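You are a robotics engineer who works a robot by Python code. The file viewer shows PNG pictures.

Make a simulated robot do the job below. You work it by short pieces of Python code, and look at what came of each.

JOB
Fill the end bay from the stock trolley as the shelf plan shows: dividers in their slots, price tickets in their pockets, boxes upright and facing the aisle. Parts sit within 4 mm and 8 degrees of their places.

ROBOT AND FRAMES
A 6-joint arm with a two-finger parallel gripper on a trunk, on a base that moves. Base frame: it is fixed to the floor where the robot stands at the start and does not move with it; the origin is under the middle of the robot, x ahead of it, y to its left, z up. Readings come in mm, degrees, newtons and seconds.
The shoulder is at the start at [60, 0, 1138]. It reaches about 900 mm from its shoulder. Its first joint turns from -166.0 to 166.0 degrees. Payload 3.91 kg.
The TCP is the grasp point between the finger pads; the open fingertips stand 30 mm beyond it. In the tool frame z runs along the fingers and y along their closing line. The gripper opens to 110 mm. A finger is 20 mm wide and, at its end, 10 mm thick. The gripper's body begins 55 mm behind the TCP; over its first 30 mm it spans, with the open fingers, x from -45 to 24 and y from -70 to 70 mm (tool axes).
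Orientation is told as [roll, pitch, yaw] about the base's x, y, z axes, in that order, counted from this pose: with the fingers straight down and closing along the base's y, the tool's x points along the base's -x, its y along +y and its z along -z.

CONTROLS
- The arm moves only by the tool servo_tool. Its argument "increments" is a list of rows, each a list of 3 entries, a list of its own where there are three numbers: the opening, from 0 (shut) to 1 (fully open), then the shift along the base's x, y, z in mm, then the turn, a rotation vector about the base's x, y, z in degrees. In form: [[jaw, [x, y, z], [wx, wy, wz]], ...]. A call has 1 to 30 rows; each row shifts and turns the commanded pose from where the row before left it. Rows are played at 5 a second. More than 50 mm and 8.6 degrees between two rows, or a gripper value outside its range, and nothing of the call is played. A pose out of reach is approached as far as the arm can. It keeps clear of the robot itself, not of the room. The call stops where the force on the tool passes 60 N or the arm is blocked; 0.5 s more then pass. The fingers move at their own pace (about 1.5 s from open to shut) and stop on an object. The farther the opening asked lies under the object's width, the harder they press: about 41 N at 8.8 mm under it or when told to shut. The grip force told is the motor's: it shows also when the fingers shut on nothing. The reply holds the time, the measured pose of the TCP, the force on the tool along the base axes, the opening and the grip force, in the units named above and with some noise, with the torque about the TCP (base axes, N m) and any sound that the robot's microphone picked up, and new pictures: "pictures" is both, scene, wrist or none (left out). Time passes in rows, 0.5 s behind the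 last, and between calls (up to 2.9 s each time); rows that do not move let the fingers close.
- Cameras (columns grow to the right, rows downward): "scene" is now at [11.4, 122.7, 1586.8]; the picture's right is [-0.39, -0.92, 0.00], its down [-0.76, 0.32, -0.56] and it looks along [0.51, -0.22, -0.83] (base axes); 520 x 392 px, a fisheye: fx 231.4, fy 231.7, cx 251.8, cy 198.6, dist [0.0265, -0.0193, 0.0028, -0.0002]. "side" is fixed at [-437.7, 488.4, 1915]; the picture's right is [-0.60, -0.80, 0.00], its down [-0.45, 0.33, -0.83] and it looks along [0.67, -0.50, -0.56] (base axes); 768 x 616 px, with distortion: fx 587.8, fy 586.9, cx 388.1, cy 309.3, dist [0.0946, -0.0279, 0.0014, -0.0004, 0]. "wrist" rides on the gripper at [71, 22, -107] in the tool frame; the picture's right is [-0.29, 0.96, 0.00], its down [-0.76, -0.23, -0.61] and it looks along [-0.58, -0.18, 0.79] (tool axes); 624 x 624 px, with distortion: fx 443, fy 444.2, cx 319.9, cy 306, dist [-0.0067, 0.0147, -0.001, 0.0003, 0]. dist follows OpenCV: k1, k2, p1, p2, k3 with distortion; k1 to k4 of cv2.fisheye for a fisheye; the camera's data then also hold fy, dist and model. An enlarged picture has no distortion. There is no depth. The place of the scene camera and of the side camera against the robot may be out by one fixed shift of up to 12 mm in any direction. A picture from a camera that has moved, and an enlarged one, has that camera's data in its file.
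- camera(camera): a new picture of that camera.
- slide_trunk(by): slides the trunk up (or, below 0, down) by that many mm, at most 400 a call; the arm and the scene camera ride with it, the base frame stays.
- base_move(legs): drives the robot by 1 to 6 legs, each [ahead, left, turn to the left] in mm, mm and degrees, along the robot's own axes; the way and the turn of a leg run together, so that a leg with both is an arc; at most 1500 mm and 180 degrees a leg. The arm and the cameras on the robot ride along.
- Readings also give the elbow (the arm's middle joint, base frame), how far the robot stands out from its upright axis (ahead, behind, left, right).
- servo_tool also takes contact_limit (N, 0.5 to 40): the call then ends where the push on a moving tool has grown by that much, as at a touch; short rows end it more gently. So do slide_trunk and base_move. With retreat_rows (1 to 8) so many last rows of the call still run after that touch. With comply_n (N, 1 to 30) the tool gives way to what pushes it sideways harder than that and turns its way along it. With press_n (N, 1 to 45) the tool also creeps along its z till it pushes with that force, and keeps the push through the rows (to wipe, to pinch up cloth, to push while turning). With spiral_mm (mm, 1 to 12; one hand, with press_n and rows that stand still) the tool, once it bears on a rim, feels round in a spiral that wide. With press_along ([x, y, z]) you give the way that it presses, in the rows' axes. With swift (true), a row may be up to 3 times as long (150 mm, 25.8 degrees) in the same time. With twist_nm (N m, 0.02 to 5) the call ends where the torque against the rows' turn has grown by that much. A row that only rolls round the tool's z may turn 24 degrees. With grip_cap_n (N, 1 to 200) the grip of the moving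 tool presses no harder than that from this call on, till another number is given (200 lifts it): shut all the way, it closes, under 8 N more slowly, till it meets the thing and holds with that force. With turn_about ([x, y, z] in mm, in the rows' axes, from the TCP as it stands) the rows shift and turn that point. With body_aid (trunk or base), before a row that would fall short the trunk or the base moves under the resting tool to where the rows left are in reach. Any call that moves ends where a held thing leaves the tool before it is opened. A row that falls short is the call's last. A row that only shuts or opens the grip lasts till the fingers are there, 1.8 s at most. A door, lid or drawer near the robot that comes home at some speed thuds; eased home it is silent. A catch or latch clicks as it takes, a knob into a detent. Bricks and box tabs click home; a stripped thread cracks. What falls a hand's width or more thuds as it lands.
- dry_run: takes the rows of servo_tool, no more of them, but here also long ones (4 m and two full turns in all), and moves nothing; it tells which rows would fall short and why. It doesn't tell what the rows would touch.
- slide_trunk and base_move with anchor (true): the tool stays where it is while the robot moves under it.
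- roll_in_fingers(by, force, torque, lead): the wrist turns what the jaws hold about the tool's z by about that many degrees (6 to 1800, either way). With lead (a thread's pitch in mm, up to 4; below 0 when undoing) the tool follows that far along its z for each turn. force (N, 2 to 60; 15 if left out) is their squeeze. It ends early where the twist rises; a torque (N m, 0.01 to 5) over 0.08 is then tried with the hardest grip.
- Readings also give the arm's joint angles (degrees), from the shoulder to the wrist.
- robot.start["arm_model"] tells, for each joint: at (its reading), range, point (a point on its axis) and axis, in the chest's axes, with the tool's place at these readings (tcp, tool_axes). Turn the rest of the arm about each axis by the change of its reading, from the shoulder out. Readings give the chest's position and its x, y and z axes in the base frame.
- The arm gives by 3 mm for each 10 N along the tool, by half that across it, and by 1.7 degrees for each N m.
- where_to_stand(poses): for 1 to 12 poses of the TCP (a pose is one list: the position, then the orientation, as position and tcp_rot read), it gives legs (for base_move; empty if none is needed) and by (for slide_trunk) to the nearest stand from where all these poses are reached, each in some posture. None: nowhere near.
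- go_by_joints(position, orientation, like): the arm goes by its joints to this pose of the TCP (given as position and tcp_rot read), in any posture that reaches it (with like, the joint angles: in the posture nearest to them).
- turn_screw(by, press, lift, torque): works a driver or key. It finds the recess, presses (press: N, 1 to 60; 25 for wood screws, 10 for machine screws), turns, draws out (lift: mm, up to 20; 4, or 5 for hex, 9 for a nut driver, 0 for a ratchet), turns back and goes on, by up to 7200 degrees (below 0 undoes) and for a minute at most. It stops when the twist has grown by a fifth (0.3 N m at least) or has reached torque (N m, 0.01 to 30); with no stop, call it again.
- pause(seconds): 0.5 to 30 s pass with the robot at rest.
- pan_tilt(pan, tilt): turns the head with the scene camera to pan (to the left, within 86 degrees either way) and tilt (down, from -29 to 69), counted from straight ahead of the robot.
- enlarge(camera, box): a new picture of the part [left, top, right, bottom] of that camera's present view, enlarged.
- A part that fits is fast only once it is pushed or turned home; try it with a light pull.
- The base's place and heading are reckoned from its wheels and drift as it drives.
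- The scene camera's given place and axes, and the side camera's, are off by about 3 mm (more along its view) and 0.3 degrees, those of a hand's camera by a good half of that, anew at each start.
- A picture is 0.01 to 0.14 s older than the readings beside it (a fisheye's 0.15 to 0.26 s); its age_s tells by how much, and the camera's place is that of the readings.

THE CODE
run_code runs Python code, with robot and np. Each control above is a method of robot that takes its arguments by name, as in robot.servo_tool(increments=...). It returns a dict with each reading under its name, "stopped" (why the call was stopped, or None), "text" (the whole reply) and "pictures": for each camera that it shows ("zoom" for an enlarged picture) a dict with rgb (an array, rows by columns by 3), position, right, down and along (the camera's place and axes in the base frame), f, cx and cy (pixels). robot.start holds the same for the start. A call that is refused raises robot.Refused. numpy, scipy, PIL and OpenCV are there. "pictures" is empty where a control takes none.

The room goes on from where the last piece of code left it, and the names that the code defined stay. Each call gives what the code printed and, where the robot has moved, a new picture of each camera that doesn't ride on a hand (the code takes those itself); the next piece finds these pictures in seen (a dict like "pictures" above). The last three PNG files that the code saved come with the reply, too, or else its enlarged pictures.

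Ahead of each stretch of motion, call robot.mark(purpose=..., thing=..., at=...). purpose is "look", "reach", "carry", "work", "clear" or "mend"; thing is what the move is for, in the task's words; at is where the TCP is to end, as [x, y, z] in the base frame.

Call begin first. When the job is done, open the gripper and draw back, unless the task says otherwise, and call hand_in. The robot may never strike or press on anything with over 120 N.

Request:
begin()

```text
The code runs in /workdir/runs/start0.
clock: 0.0
position: [252.8, -227.2, 1321.6]
tcp_rot: [-0.1, 0.0, 0.0]
contact_force: [-0.5, -0.4, -0.2]
ft_torque: [-0.01, 0.0, -0.01]
grip_width: 110.1
gripper_force: 0.1
joint angles: [50.0, -1.3, 0.0, 81.7, 0.0, 99.6, -50.0]
elbow: [34.8, 27.4, 1501.1]
trunk travel left (down, up): [-578.0, 12.0]
robot x, y, heading: [2.3, -1.1, 0.2]
stands out: [306.0, 296.0, 296.0, 298.0]
chest position: [0.1, 0.9, 1138.4]
chest axes: [[1.0, 0.0, 0.0], [0.0, 1.0, -0.0001], [0.0, 0.0001, 1.0]]
head pan, tilt: [-23.1, 56.1]
at 0 s; pictures: scene, side
```

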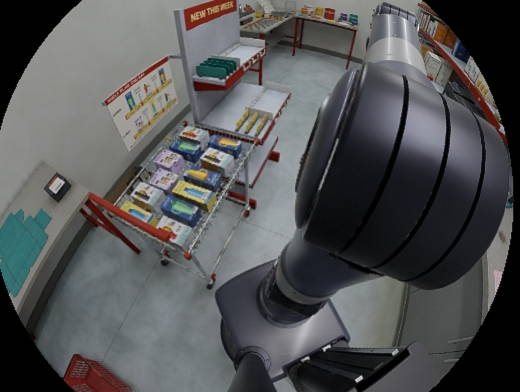

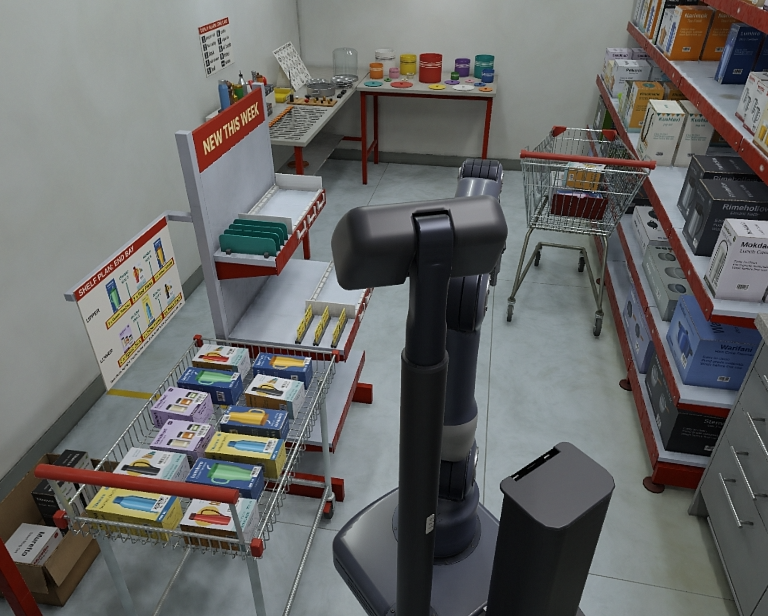

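```python
print(robot.start.keys())
print(robot.start['text'])
print(robot.start['arm_model'])
for k,v in robot.start['pictures'].items():
    print(k,{a:b for a,b in v.items() if a!='rgb'})
from PIL import Image
import cv2
def sv(p,name): Image.fromarray(np.asarray(p['rgb']).astype(np.uint8)).save(name)
r=robot.enlarge(camera='side',box=[60,205,200,400]); print(r['text']); z=r['pictures']['zoom']; print(z['rgb'].shape,{a:b for a,b in z.items() if a!='rgb'}); sv(z,'a.png')
r=robot.enlarge(camera='side',box=[190,160,390,380]); sv(r['pictures']['zoom'],'b.png')
r=robot.enlarge(camera='side',box=[60,330,340,570]); sv(r['pictures']['zoom'],'c.png')
```

```text
dict_keys(['stopped', 'text', 'clock', 'position', 'tcp_rot', 'contact_force', 'ft_torque', 'grip_width', 'gripper_force', 'joint angles', 'elbow', 'trunk travel left (down, up)', 'robot x, y, heading', 'stands out', 'chest position', 'chest axes', 'head pan, tilt', 'pictures', 'arm_model'])
clock: 0.0
position: [252.8, -227.2, 1321.6]
tcp_rot: [-0.1, 0.0, 0.0]
contact_force: [-0.5, -0.4, -0.2]
ft_torque: [-0.01, 0.0, -0.01]
grip_width: 110.1
gripper_force: 0.1
joint angles: [50.0, -1.3, 0.0, 81.7, 0.0, 99.6, -50.0]
elbow: [34.8, 27.4, 1501.1]
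trunk travel left (down, up): [-578.0, 12.0]
robot x, y, heading: [2.3, -1.1, 0.2]
stands out: [306.0, 296.0, 296.0, 298.0]
chest position: [0.1, 0.9, 1138.4]
chest axes: [[1.0, 0.0, 0.0], [0.0, 1.0, -0.0001], [0.0, 0.0001, 1.0]]
head pan, tilt: [-23.1, 56.1]
{'at': [49.97, -1.3, 0.0, 81.71, 0.0, 99.59, -49.97], 'range': [[-164.0, 164.0], [-84.0, 118.0], [0.0, 0.0], [2.0, 152.0], [-164.0, 164.0], [-115.0, 115.0], [-172.0, 172.0]], 'point': [[60.0, -0.1, -165.5], [60.0, -0.2, 0.2], [58.4, 1.7, 109.3], [35.4, 29.1, 363.4], [106.9, -55.9, 351.7], [251.8, -228.4, 389.7], [251.7, -228.4, 319.7]], 'axis': [[0.0, 0.0001, -1.0], [0.7657, 0.6432, 0.0001], [0.0, 0.0, 0.0], [0.7657, 0.6432, 0.0001], [0.6342, -0.755, 0.1664], [0.7657, 0.6432, 0.0], [-0.0001, 0.0001, -1.0]], 'slides': [False, False, False, False, False, False, False], 'tcp': [251.7, -228.4, 184.7], 'tool_axes': [[-1.0, 0.0001, 0.0001], [0.0001, 1.0, 0.0001], [-0.0001, 0.0001, -1.0]]}
scene {'position': array([  11.4,  122.7, 1586.8]), 'right': array([-3.916e-01, -9.201e-01,  1.000e-04]), 'down': array([-0.7637,  0.3249, -0.5578]), 'along': array([ 0.5132, -0.2185, -0.83  ]), 'f': 231.4, 'cx': 251.8, 'cy': 198.6, 'fy': 231.7, 'dist': array([ 0.0265, -0.0193,  0.0028, -0.0002]), 'model': 'fisheye', 'age_s': 0.234}
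wrist {'position': array([ 180.6, -205.6, 1429.3]), 'right': array([2.904e-01, 9.569e-01, 4.000e-04]), 'down': array([ 0.7591, -0.2307,  0.6087]), 'along': array([ 0.5826, -0.1765, -0.7934]), 'f': 443.0, 'cx': 319.9, 'cy': 306.0, 'fy': 444.2, 'dist': array([-0.0067,  0.0147, -0.001 ,  0.0003,  0.    ]), 'model': 'radial', 'age_s': 0.047}
side {'position': array([-437.7,  488.4, 1915. ]), 'right': array([-0.5957, -0.8032,  0.    ]), 'down': array([-0.4463,  0.331 , -0.8314]), 'along': array([ 0.6678, -0.4953, -0.5556]), 'f': 587.8, 'cx': 388.1, 'cy': 309.3, 'fy': 586.9, 'dist': array([ 0.0946, -0.0279,  0.0014, -0.0004,  0.    ]), 'model': 'radial', 'age_s': 0.03}
3.18 times; it has an f, cx and cy of its own
(614, 768, 3) {'position': array([-437.7,  488.4, 1915. ]), 'right': array([-0.5957, -0.8032,  0.    ]), 'down': array([-0.4463,  0.331 , -0.8314]), 'along': array([ 0.6678, -0.4953, -0.5556]), 'f': 1871.3, 'cx': 1188.7, 'cy': 328.9, 'age_s': 0.03}
at 0 s; pictures: a.png, b.png, c.png
```

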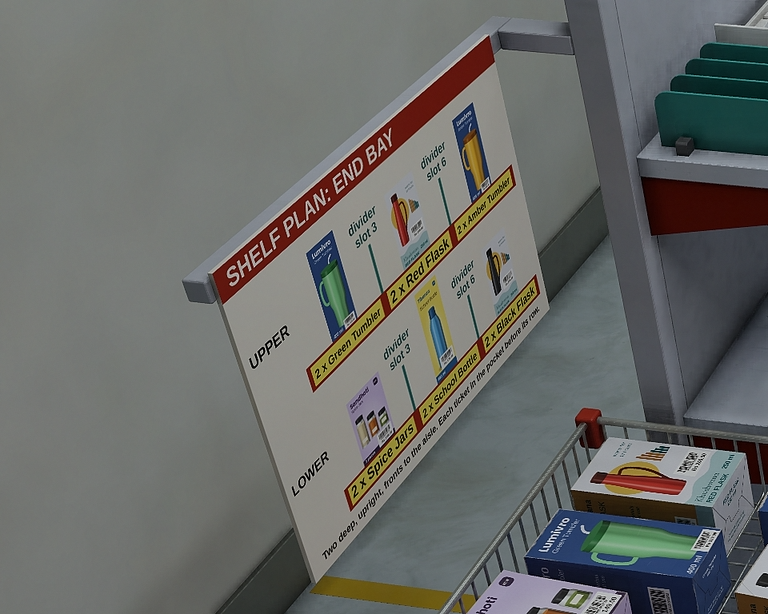

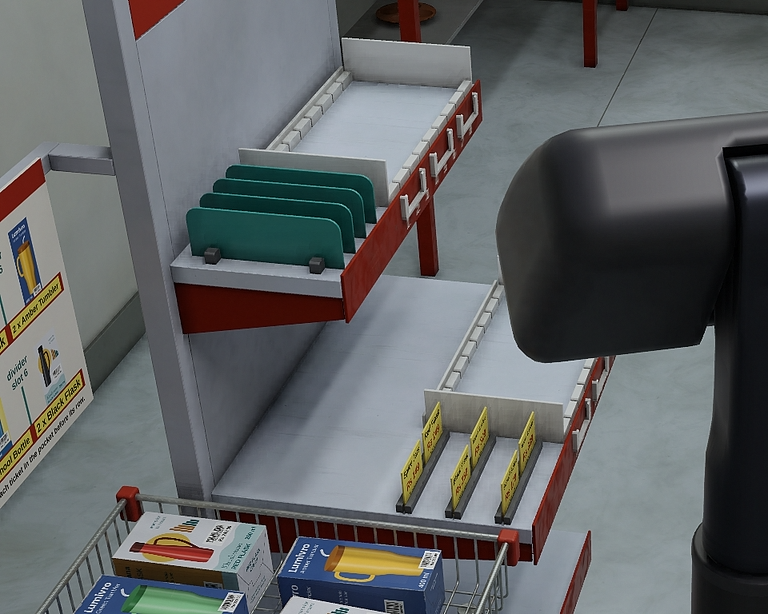

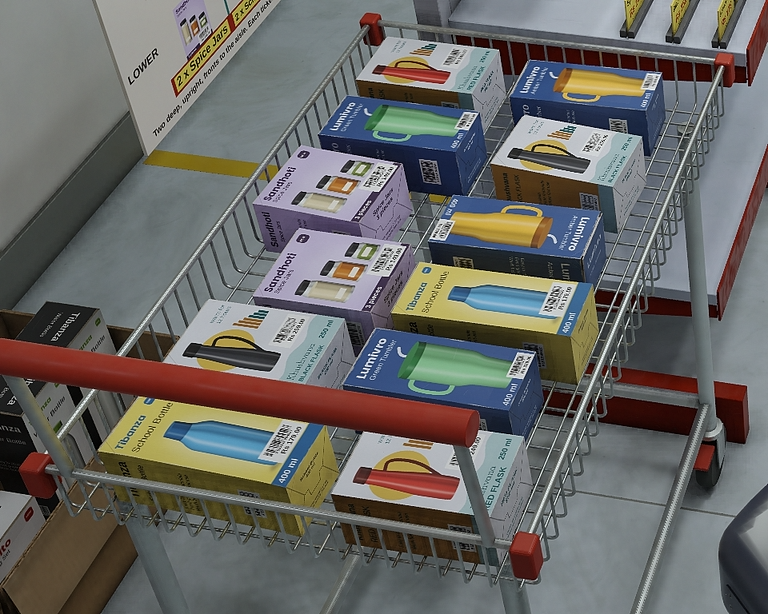

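```python
r=robot.enlarge(camera='side',box=[85,225,195,335]); sv(r['pictures']['zoom'],'a.png')
r=robot.enlarge(camera='side',box=[85,285,195,395]); sv(r['pictures']['zoom'],'b.png')
r=robot.enlarge(camera='scene',box=[100,50,190,150]); sv(r['pictures']['zoom'],'c.png')
```

```text
at 0 s; pictures: a.png, b.png, c.png
```

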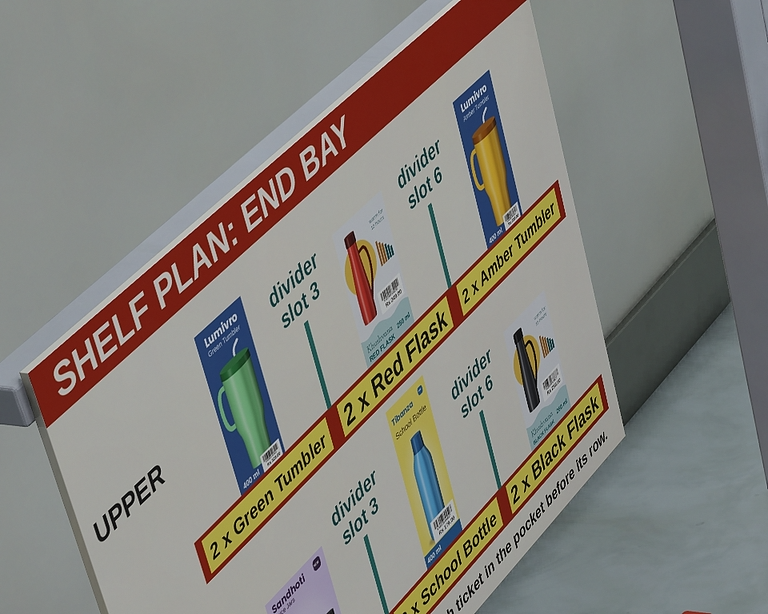

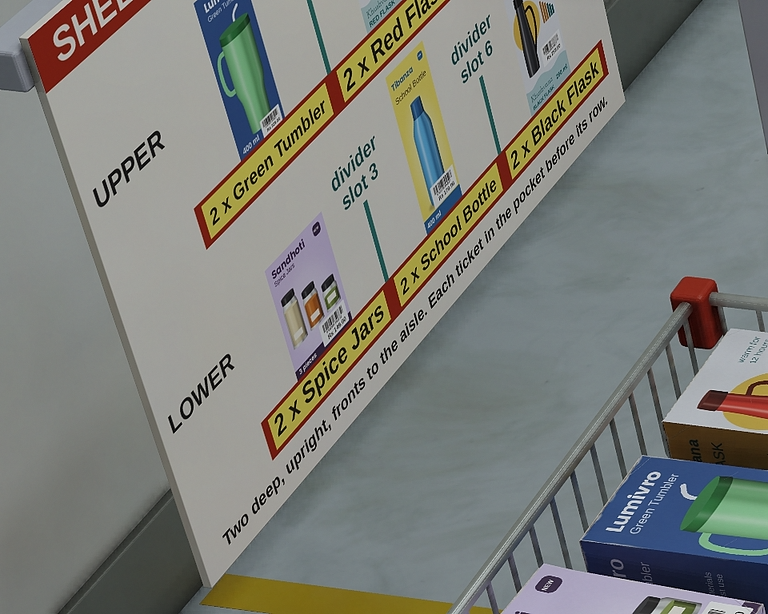

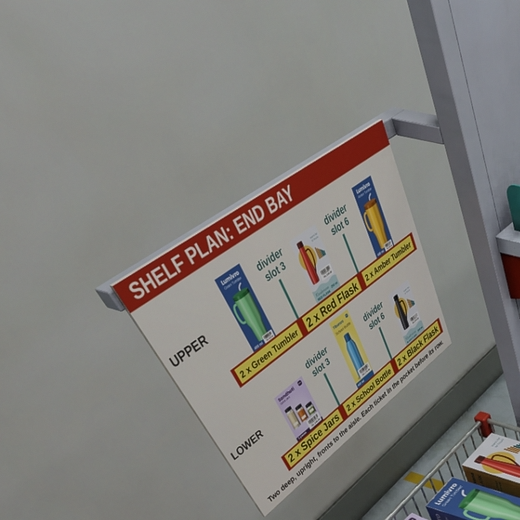

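```python
import pickle, os
from scipy.spatial.transform import Rotation as Rot
np.set_printoptions(precision=1,suppress=True,linewidth=150)
def camR(p): return np.array([p['right'],p['down'],p['along']],float)
def ray(p,u,v):
    f=p['f']; fy=p.get('fy',f); K=np.array([[f,0,p['cx']],[0,fy,p['cy']],[0,0,1.]])
    pt=np.array([[[u,v]]],float)
    if p.get('model')=='fisheye': n=cv2.fisheye.undistortPoints(pt,K,np.array(p['dist'],float))[0,0]
    elif p.get('dist') is not None: n=cv2.undistortPoints(pt,K,np.array(p['dist'],float))[0,0]
    else: n=np.array([(u-p['cx'])/f,(v-p['cy'])/fy])
    d=camR(p).T@np.array([n[0],n[1],1.]); return np.array(p['position'],float), d/np.linalg.norm(d)
def proj(p,X):
    X=np.atleast_2d(np.array(X,float)); c=(X-np.array(p['position']))@camR(p).T
    f=p['f']; fy=p.get('fy',f); K=np.array([[f,0,p['cx']],[0,fy,p['cy']],[0,0,1.]])
    if p.get('model')=='fisheye': o=cv2.fisheye.projectPoints(c.reshape(-1,1,3),np.zeros(3),np.zeros(3),K,np.array(p['dist'],float))[0]
    elif p.get('dist') is not None: o=cv2.projectPoints(c.reshape(-1,1,3),np.zeros(3),np.zeros(3),K,np.array(p['dist'],float))[0]
    else: o=np.stack([c[:,0]/c[:,2]*f+p['cx'],c[:,1]/c[:,2]*fy+p['cy']],1)
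    return o.reshape(-1,2)
def onz(p,u,v,z):
    o,d=ray(p,u,v); return o+d*(z-o[2])/d[2]
def onplane(p,u,v,P,n):
    o,d=ray(p,u,v); n=np.array(n,float); return o+d*np.dot(np.array(P)-o,n)/np.dot(d,n)
def tri(*obs):
    A=np.zeros((3,3));b=np.zeros(3);rs=[]
    for p,u,v in obs:
        o,d=ray(p,u,v); M=np.eye(3)-np.outer(d,d); A+=M;b+=M@o;rs.append((o,M))
    X=np.linalg.solve(A,b); return X,[round(float(np.linalg.norm(M@(X-o))),1) for o,M in rs]
def zoom(cam,box,name=None):
    z=robot.enlarge(camera=cam,box=[int(b) for b in box])['pictures']['zoom']
    if name: sv(z,name)
    return z
robot.mark(purpose='look',thing='end bay and stock trolley',at=[252.8,-227.2,1321.6])
r=robot.pan_tilt(pan=25,tilt=38); print(r['text']); S0=r['pictures']['scene']; print({a:b for a,b in S0.items() if a!='rgb'})
```

```text
clock: 1.6
position: [252.8, -227.2, 1321.6]
tcp_rot: [-0.1, 0.0, 0.0]
contact_force: [-0.1, 0.6, -0.7]
ft_torque: [-0.03, -0.02, 0.01]
grip_width: 110.1
gripper_force: 0.0
joint angles: [50.0, -1.3, 0.0, 81.7, 0.0, 99.6, -50.0]
elbow: [34.8, 27.4, 1501.1]
trunk travel left (down, up): [-578.0, 12.0]
robot x, y, heading: [2.3, -1.1, 0.2]
stands out: [306.0, 296.0, 296.0, 298.0]
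chest position: [0.1, 0.9, 1138.4]
chest axes: [[1.0, 0.0, 0.0], [0.0, 1.0, -0.0002], [0.0, 0.0002, 1.0]]
head pan, tilt: [24.9, 37.9]
{'position': array([  26.9,  193.5, 1614.5]), 'right': array([ 0.4, -0.9,  0. ]), 'down': array([-0.6, -0.3, -0.8]), 'along': array([ 0.7,  0.3, -0.6]), 'f': 231.4, 'cx': 251.8, 'cy': 198.6, 'fy': 231.7, 'dist': array([ 0., -0.,  0., -0.]), 'model': 'fisheye', 'age_s': 0.227}
at 2 s; pictures: scene, side
```

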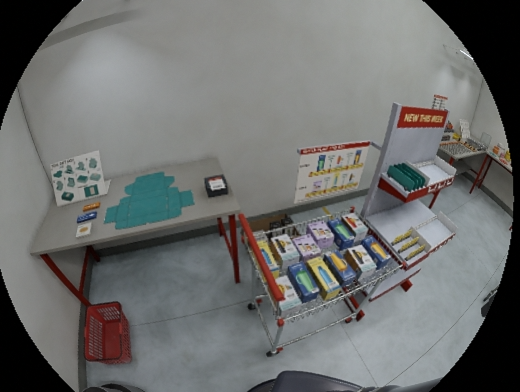

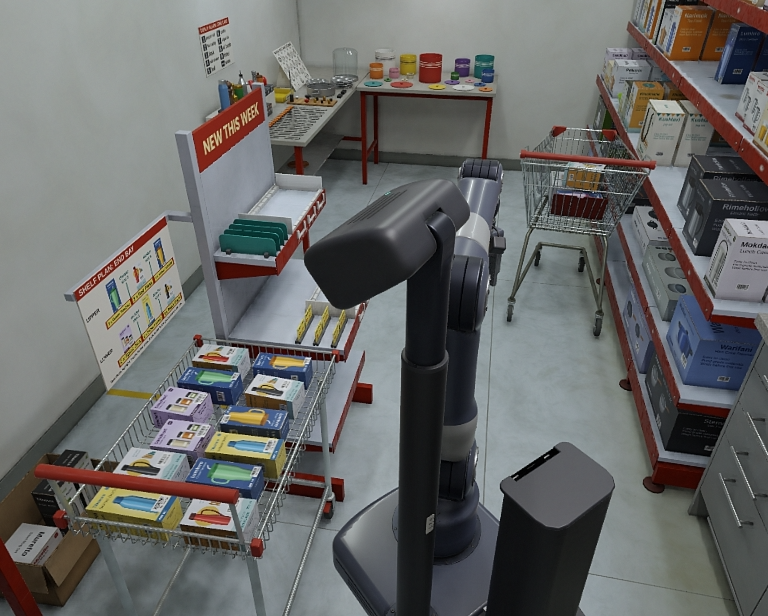

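```python
np.set_printoptions(precision=3,suppress=True,linewidth=150)
Z1=zoom('scene',[230,195,410,345],'a.png'); Z2=zoom('scene',[360,140,470,290],'b.png')
print(Z1['rgb'].shape,Z1['f'],Z2['f'])
Zs1=zoom('side',[190,160,390,380]); Zs2=zoom('side',[60,330,340,570],'c.png')
```

```text
(520, 520, 3) 483.2 523.7
at 2 s; pictures: a.png, b.png, c.png
```

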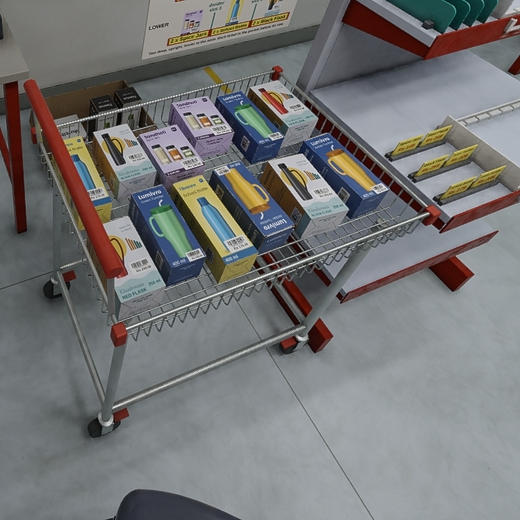

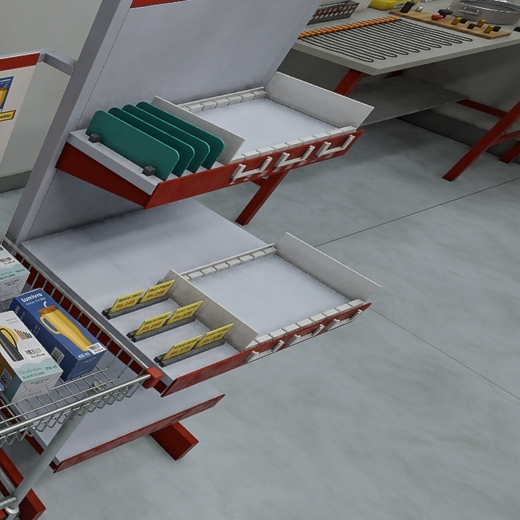

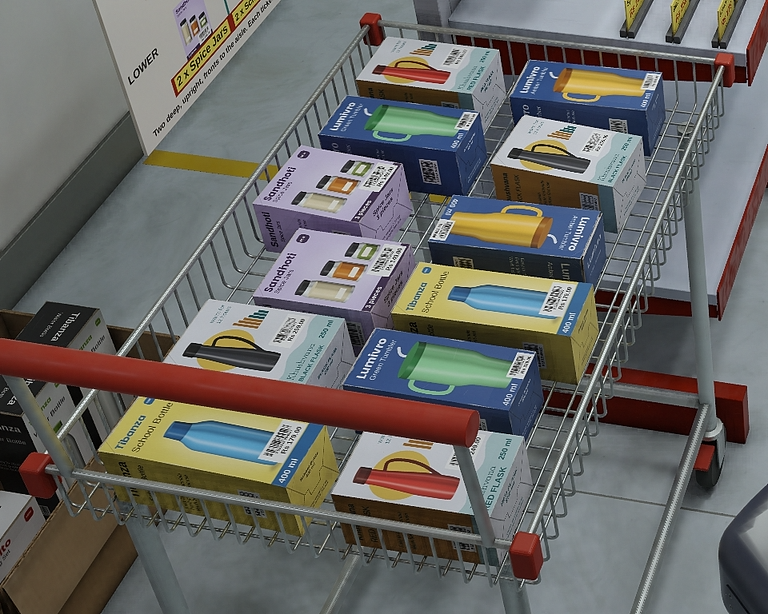

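```python
np.set_printoptions(precision=1,suppress=True,linewidth=150)
for n,a,b,c,d in [('UFL',Zs1,(343,272),Z2,(160,183)),('UFR',Zs1,(480,82),Z2,(364,131)),('LFL',Zs1,(533,531),Z2,(176,379)),
 ('UBL',Zs1,(172,264),Z2,(70,132)),('LBL',Zs1,(213,492),Z2,(22,243)),
 ('Uwall R front top',Zs1,(470,46),Z2,(375,107)),('Uwall R back top',Zs1,(342,38),Z2,(276,72)),('Uwall L front top',Zs1,(386,161),Z2,(244,139)),('Uwall L back top',Zs1,(238,149),Z2,(155,96)),
 ('Lwall L back top',Zs1,(425,390),Z2,(171,269)),('Lwall L front top',Zs1,(563,404),Z2,(257,331)),
 ('T1',Zs2,(725,62),Z1,(432,211)),('T2',Zs2,(372,22),Z1,(277,70)),('T3',Zs2,(526,545),Z1,(119,330)),('handle',Zs2,(470,427),Z1,(118,272)),
 ('boxYc',Zs2,(593,284),Z1,(258,252)),('boxYc2',Zs2,(420,262),Z1,(201,175)),('boxYc3',Zs2,(391,314),Z1,(173,184)),('boxYc4',Zs2,(573,338),Z1,(225,264))]:
    print(n,*tri((a,*b),(c,*d)))
```

```text
UFL [ 950.4 -140.9 1099.1] [0.8, 0.8]
UFR [1206.4 -463.4 1141.6] [1.8, 1.8]
LFL [ 980.4 -368.1  639. ] [1.8, 1.8]
UBL [1102.6  -16.8 1082.5] [1.0, 1.0]
LBL [1149.   -29.7  750.6] [1.8, 1.8]
Uwall R front top [1249.7 -477.  1170.6] [2.3, 2.3]
Uwall R back top [1401.7 -380.7 1156. ] [1.6, 1.6]
Uwall L front top [1009.5 -231.1 1175.4] [0.2, 0.2]
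Uwall L back top [1198.  -145.4 1144.3] [0.7, 0.7]
Lwall L back top [1118.1 -305.4  807.2] [3.7, 3.7]
Lwall L front top [1183.7 -547.5  653.9] [4.6, 4.6]
T1 [ 913.3 -292.8  703.5] [2.7, 2.7]
T2 [1169.9   61.8  773. ] [2.4, 2.4]
T3 [386.  237.8 753.7] [0.3, 0.3]
handle [398.1 258.3 910.4] [1.7, 1.7]
boxYc [630.8  42.9 745.9] [1.0, 1.0]
boxYc2 [754.1 177.2 758.6] [0.7, 0.7]
boxYc3 [715.2 226.8 746.7] [0.7, 0.7]
boxYc4 [578.2  95.  747.2] [2.5, 2.5]
at 2 s; pictures: none, as the robot has not moved
```

```python
def hdir(p,a,b):
    o,d1=ray(p,*a); o,d2=ray(p,*b); n=np.cross(d1,d2); h=np.cross(n,[0,0,1.]); 
    if np.dot(h,d2-d1)<0: h=-h
    return np.degrees(np.arctan2(h[1],h[0]))
print('upper fascia',hdir(Zs1,(343,272),(480,82)),hdir(Z2,(160,183),(364,131)))
print('lower fascia',hdir(Z2,(176,379),(371,304)), 'side',hdir(Zs1,(533,531),(213,492)),hdir(Z2,(176,379),(22,243)))
print('trolley',hdir(Zs2,(526,545),(725,62)),hdir(Z1,(119,330),(432,211)),hdir(Zs2,(725,62),(372,22)),hdir(Z1,(432,211),(277,70)))
P=robot.camera(camera='side')['pictures']['side']
for n,uv in [('floorline a',(490,330)),('floorline b',(478,600)),('bay foot R',(372,402)),('bay foot L',(344,500)),('right shelf foot',(655,490)),('right shelf foot2',(625,388)),('cart wheel',(510,321)),('cart wheel2',(597,335)),('cab',(690,515)),('cab2',(735,612))]:
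    print(n,onz(P,*uv,0))
for n,uv in [('foot R',(456,291)),('foot L',(316,351)),('wheel',(98,437)),('wheel2',(290,353))]: print(n,onz(Z1,*uv,0))
```

```text
upper fascia -47.322654237413644 -46.439791698241685
lower fascia -46.47746457616697 side 42.334013878956334 44.332070060144844
trolley -46.79141389167301 -46.29144483029842 43.177472572457326 44.077855635740946
floorline a [ 1360.5 -1550.1     0. ]
floorline b [ 288.1 -422.2   -0. ]
bay foot R [1274.4 -686.7    0. ]
bay foot L [ 885.8 -278.3    0. ]
right shelf foot [  204.8 -1300.3     0. ]
right shelf foot2 [  635.  -1729.7     0. ]
cart wheel [ 1356.2 -1703.2     0. ]
cart wheel2 [  984.2 -1983.1     0. ]
cab [   64.2 -1301.7    -0. ]
cab2 [ -216.6 -1070.8     0. ]
foot R [1284.2 -694.7    0. ]
foot L [ 894.7 -280.3   -0. ]
wheel [423.5 242.3   0. ]
wheel2 [ 855.9 -209.6    0. ]
at 2 s; pictures: none, as the robot has not moved
```

```python
TH=np.radians(43.5)
Rw=np.array([[np.cos(TH),-np.sin(TH),0],[np.sin(TH),np.cos(TH),0],[0,0,1]])  # room -> base
def w2b(p): return Rw@np.array(p,float)
def b2w(p): return Rw.T@np.array(p,float)
last=r=robot.camera(camera='scene')
state=robot.start
def leg_to(cur,xy,head):
    x,y,h=cur; h=np.radians(h); dh=np.radians(head)-h
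    d=np.array(xy)-[x,y]; c,s=np.cos(h),np.sin(h); l=np.array([c*d[0]+s*d[1],-s*d[0]+c*d[1]])
    if abs(dh)>1e-6:
        V=np.array([[np.sin(dh),-(1-np.cos(dh))],[1-np.cos(dh),np.sin(dh)]])/dh
        l=np.linalg.solve(V,l)
    return [float(l[0]),float(l[1]),float(np.degrees(dh))]
tgt=w2b([30,-1080,0])
leg=leg_to(robot.start['robot x, y, heading'],tgt[:2],43.5); print(leg,tgt)
at=tgt+Rw@np.array([250,-227,1321.6])
robot.mark(purpose='reach',thing='dividers in the end bay',at=at.round().tolist())
r=robot.base_move(legs=[leg]); print(r['text'])
r=robot.pan_tilt(pan=-5,tilt=45); state=r
```

```text
[434.8841685397056, -1014.8444802159622, 43.3] [ 765.2 -762.8    0. ]
clock: 7.3
position: [1083.5, -779.8, 1322.1]
tcp_rot: [-0.1, 0.0, 43.9]
contact_force: [-0.1, -0.3, 0.7]
ft_torque: [0.0, -0.01, 0.02]
grip_width: 110.1
gripper_force: 0.0
joint angles: [50.0, -1.3, 0.0, 81.7, 0.0, 99.6, -50.0]
elbow: [750.0, -745.9, 1499.5]
trunk travel left (down, up): [-578.0, 12.0]
robot x, y, heading: [744.5, -786.9, 44.0]
stands out: [306.0, 296.0, 296.0, 298.0]
chest position: [745.3, -790.6, 1137.4]
chest axes: [[0.7204, 0.6936, 0.0001], [-0.6936, 0.7204, -0.0003], [-0.0003, 0.0001, 1.0]]
head pan, tilt: [24.9, 37.9]
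cut short: leg 1
at 9 s; pictures: scene, side
```

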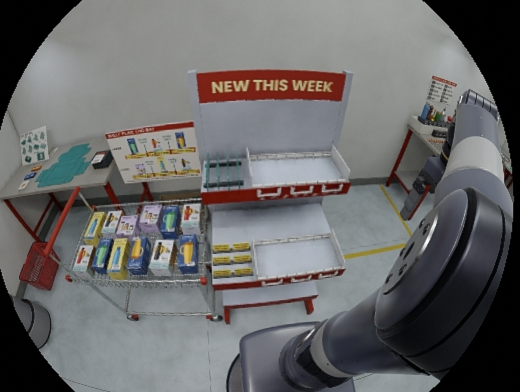

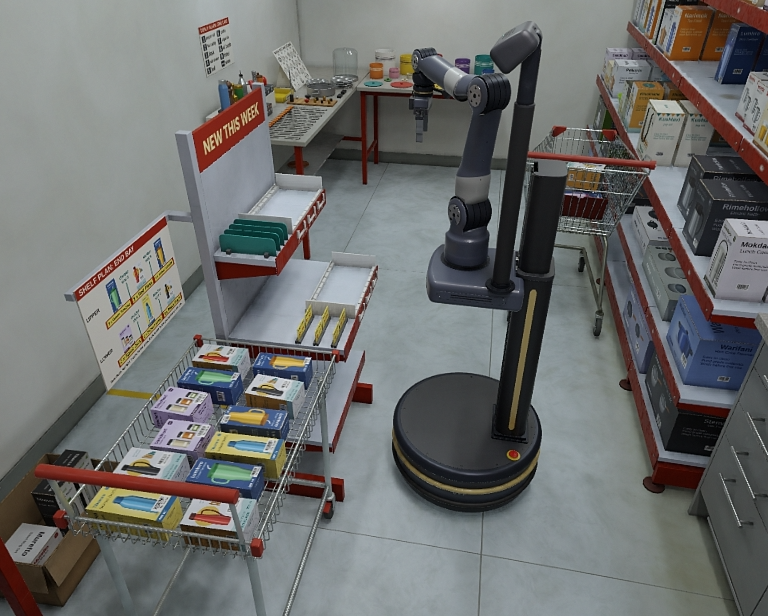

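```python
print(r['text']); print(r['stopped'])
A_u=zoom('scene',[195,120,355,220],'a.png'); A_l=zoom('scene',[200,205,355,305],'b.png'); A_t=zoom('scene',[55,180,225,300],'c.png')
print(A_u['position'],A_u['f'],A_l['f'])
```

```text
clock: 8.6
position: [1083.7, -779.8, 1322.0]
tcp_rot: [-0.1, 0.0, 43.9]
contact_force: [-0.4, 0.2, -0.3]
ft_torque: [-0.01, 0.0, 0.01]
grip_width: 110.1
gripper_force: 0.0
joint angles: [50.0, -1.3, 0.0, 81.7, 0.0, 99.6, -50.0]
elbow: [750.0, -745.9, 1499.5]
trunk travel left (down, up): [-578.0, 12.0]
robot x, y, heading: [744.3, -786.8, 44.0]
stands out: [306.0, 296.0, 296.0, 298.0]
chest position: [745.4, -790.6, 1137.4]
chest axes: [[0.7204, 0.6936, 0.0], [-0.6936, 0.7204, -0.0002], [-0.0001, 0.0001, 1.0]]
head pan, tilt: [-4.9, 44.9]
None
[ 665.4 -665.4 1603.2] 688.7 686.2
at 9 s; pictures: a.png, b.png, c.png
```

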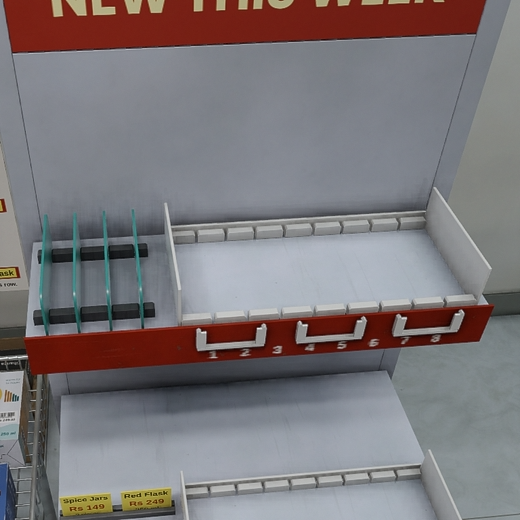

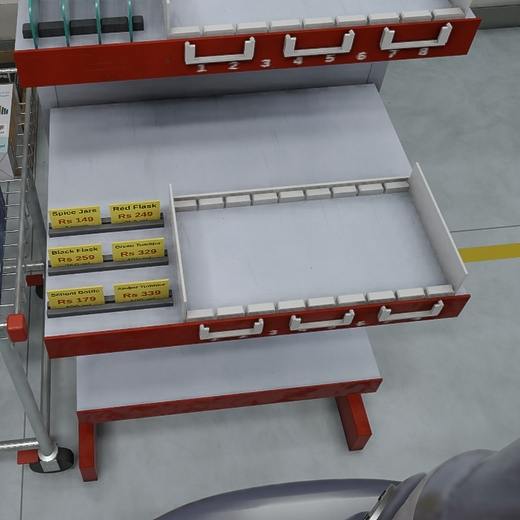

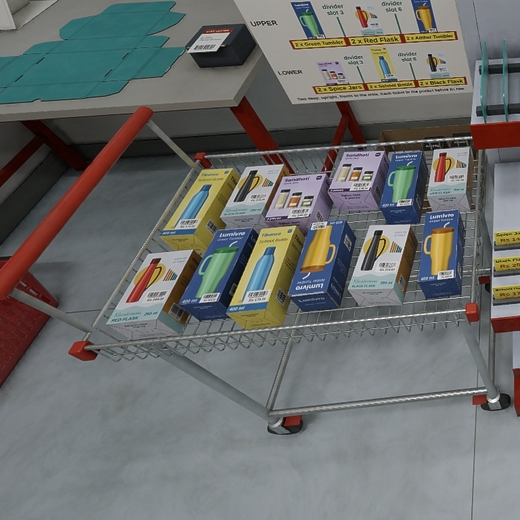

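```python
def up(p,name,k=2):
    im=Image.fromarray(np.asarray(p['rgb']).astype(np.uint8)); im=im.resize((im.width*k,im.height*k),Image.LANCZOS); im.save(name)
def scaled(p,k=2):
    q=dict(p); im=Image.fromarray(np.asarray(p['rgb']).astype(np.uint8)); q['rgb']=np.array(im.resize((im.width*k,im.height*k),Image.LANCZOS))
    q['f']=p['f']*k; q['cx']=(p['cx']+.5)*k-.5; q['cy']=(p['cy']+.5)*k-.5
    if 'fy' in p: q['fy']=p['fy']*k
    return q
def zoom2(cam,box,name=None,k=2):
    q=scaled(zoom(cam,box),k)
    if name: sv(q,name)
    return q
B1=zoom2('scene',[195,140,275,215],'a.png'); B2=zoom2('scene',[272,135,355,210],'b.png'); B3=zoom2('side',[208,165,332,285],'c.png')
print(B1['f'],B2['f'],B3['f'])
```

```text
2905.2 2593.6 6042.2
at 9 s; pictures: a.png, b.png, c.png
```

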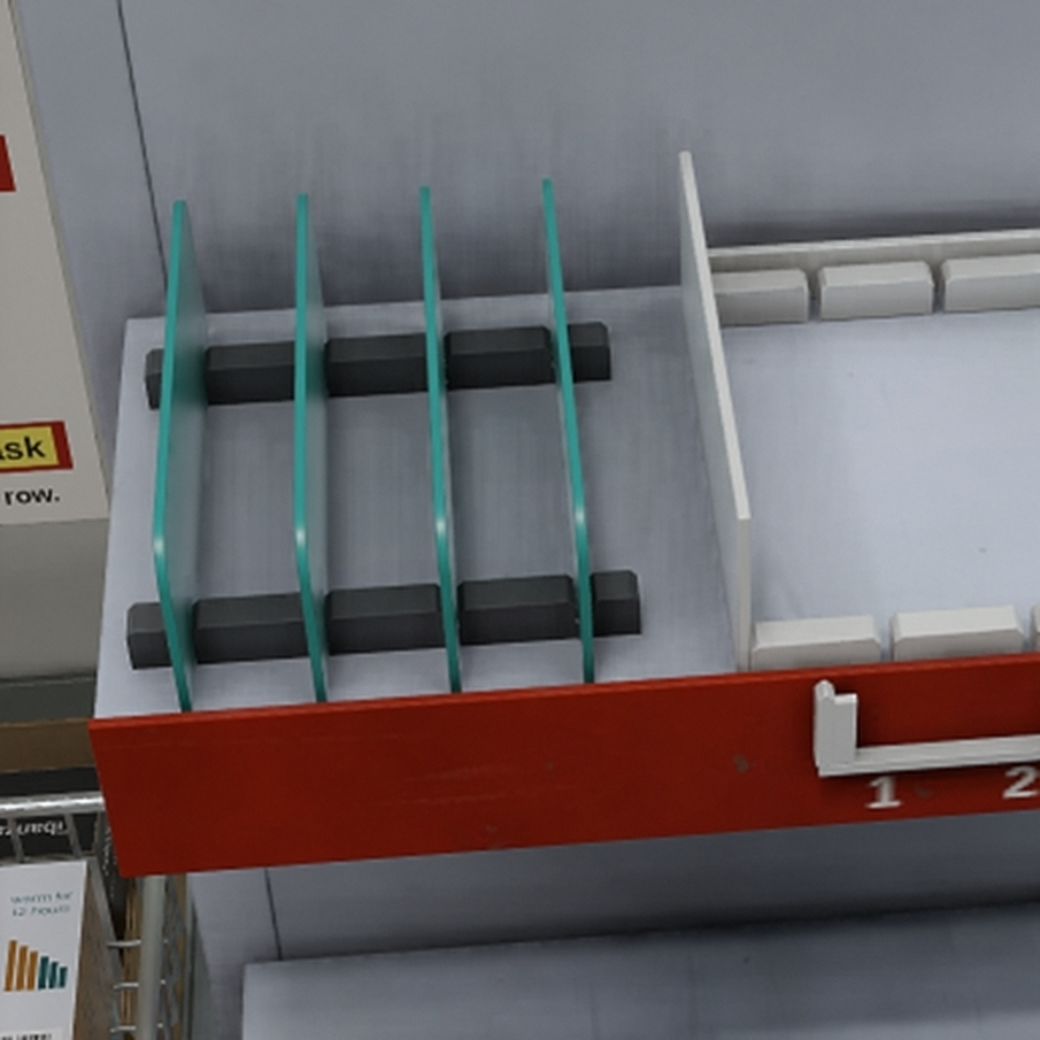

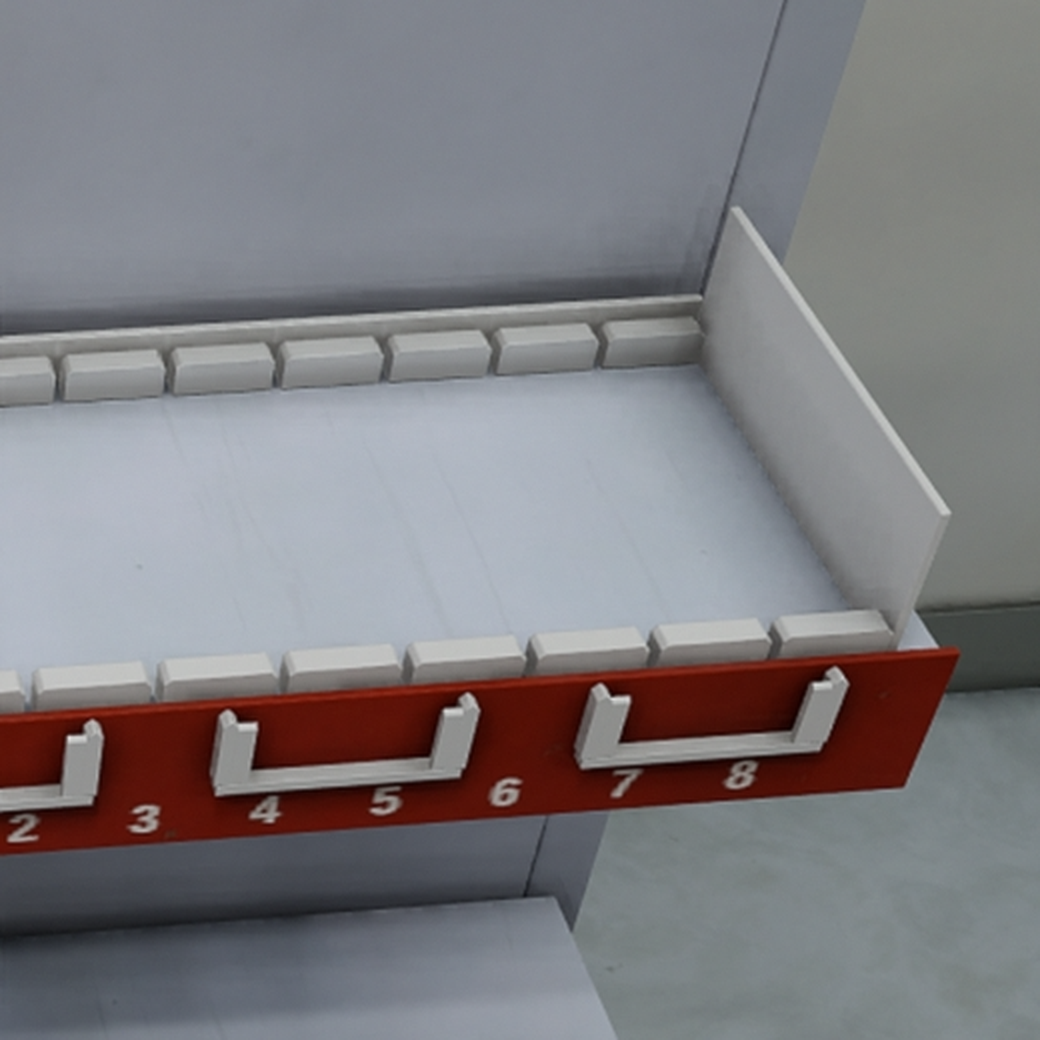

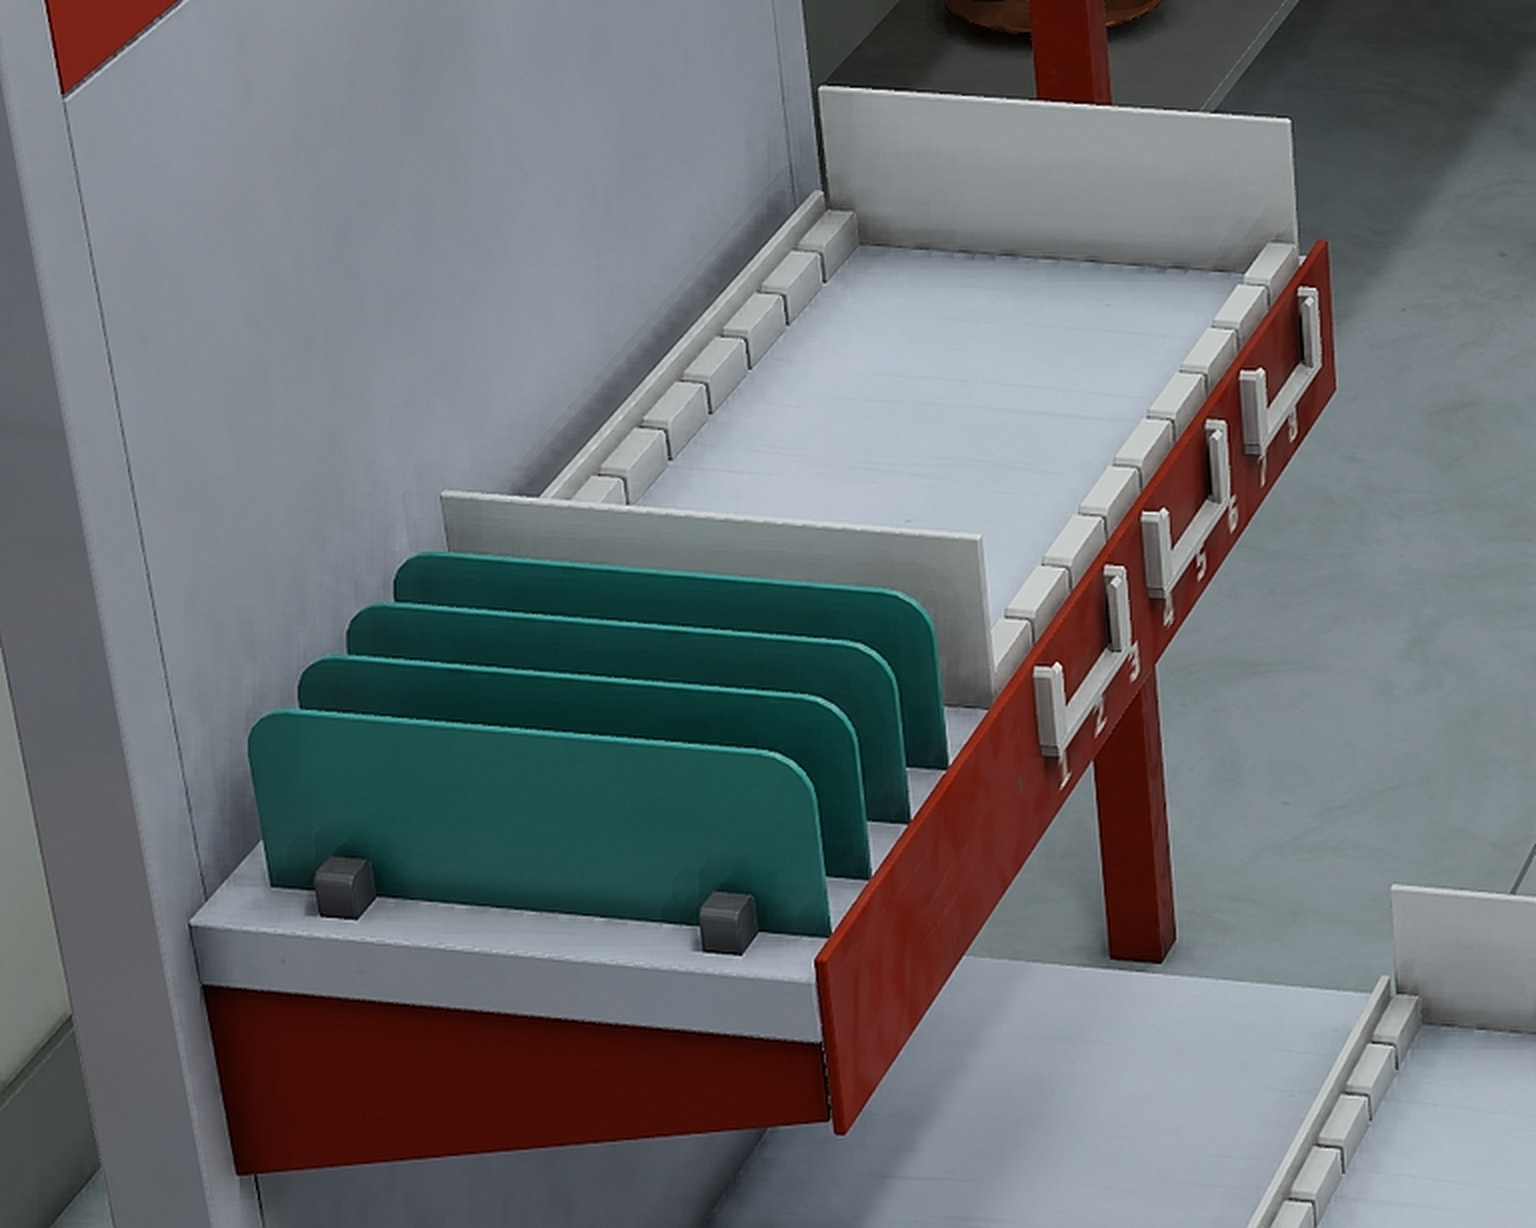

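```python
C1=zoom2('scene',[205,228,283,293],'a.png'); C2=zoom2('scene',[270,225,350,290],'b.png'); C3=zoom2('side',[270,245,392,375],'c.png')
```

```text
at 9 s; pictures: a.png, b.png, c.png
```

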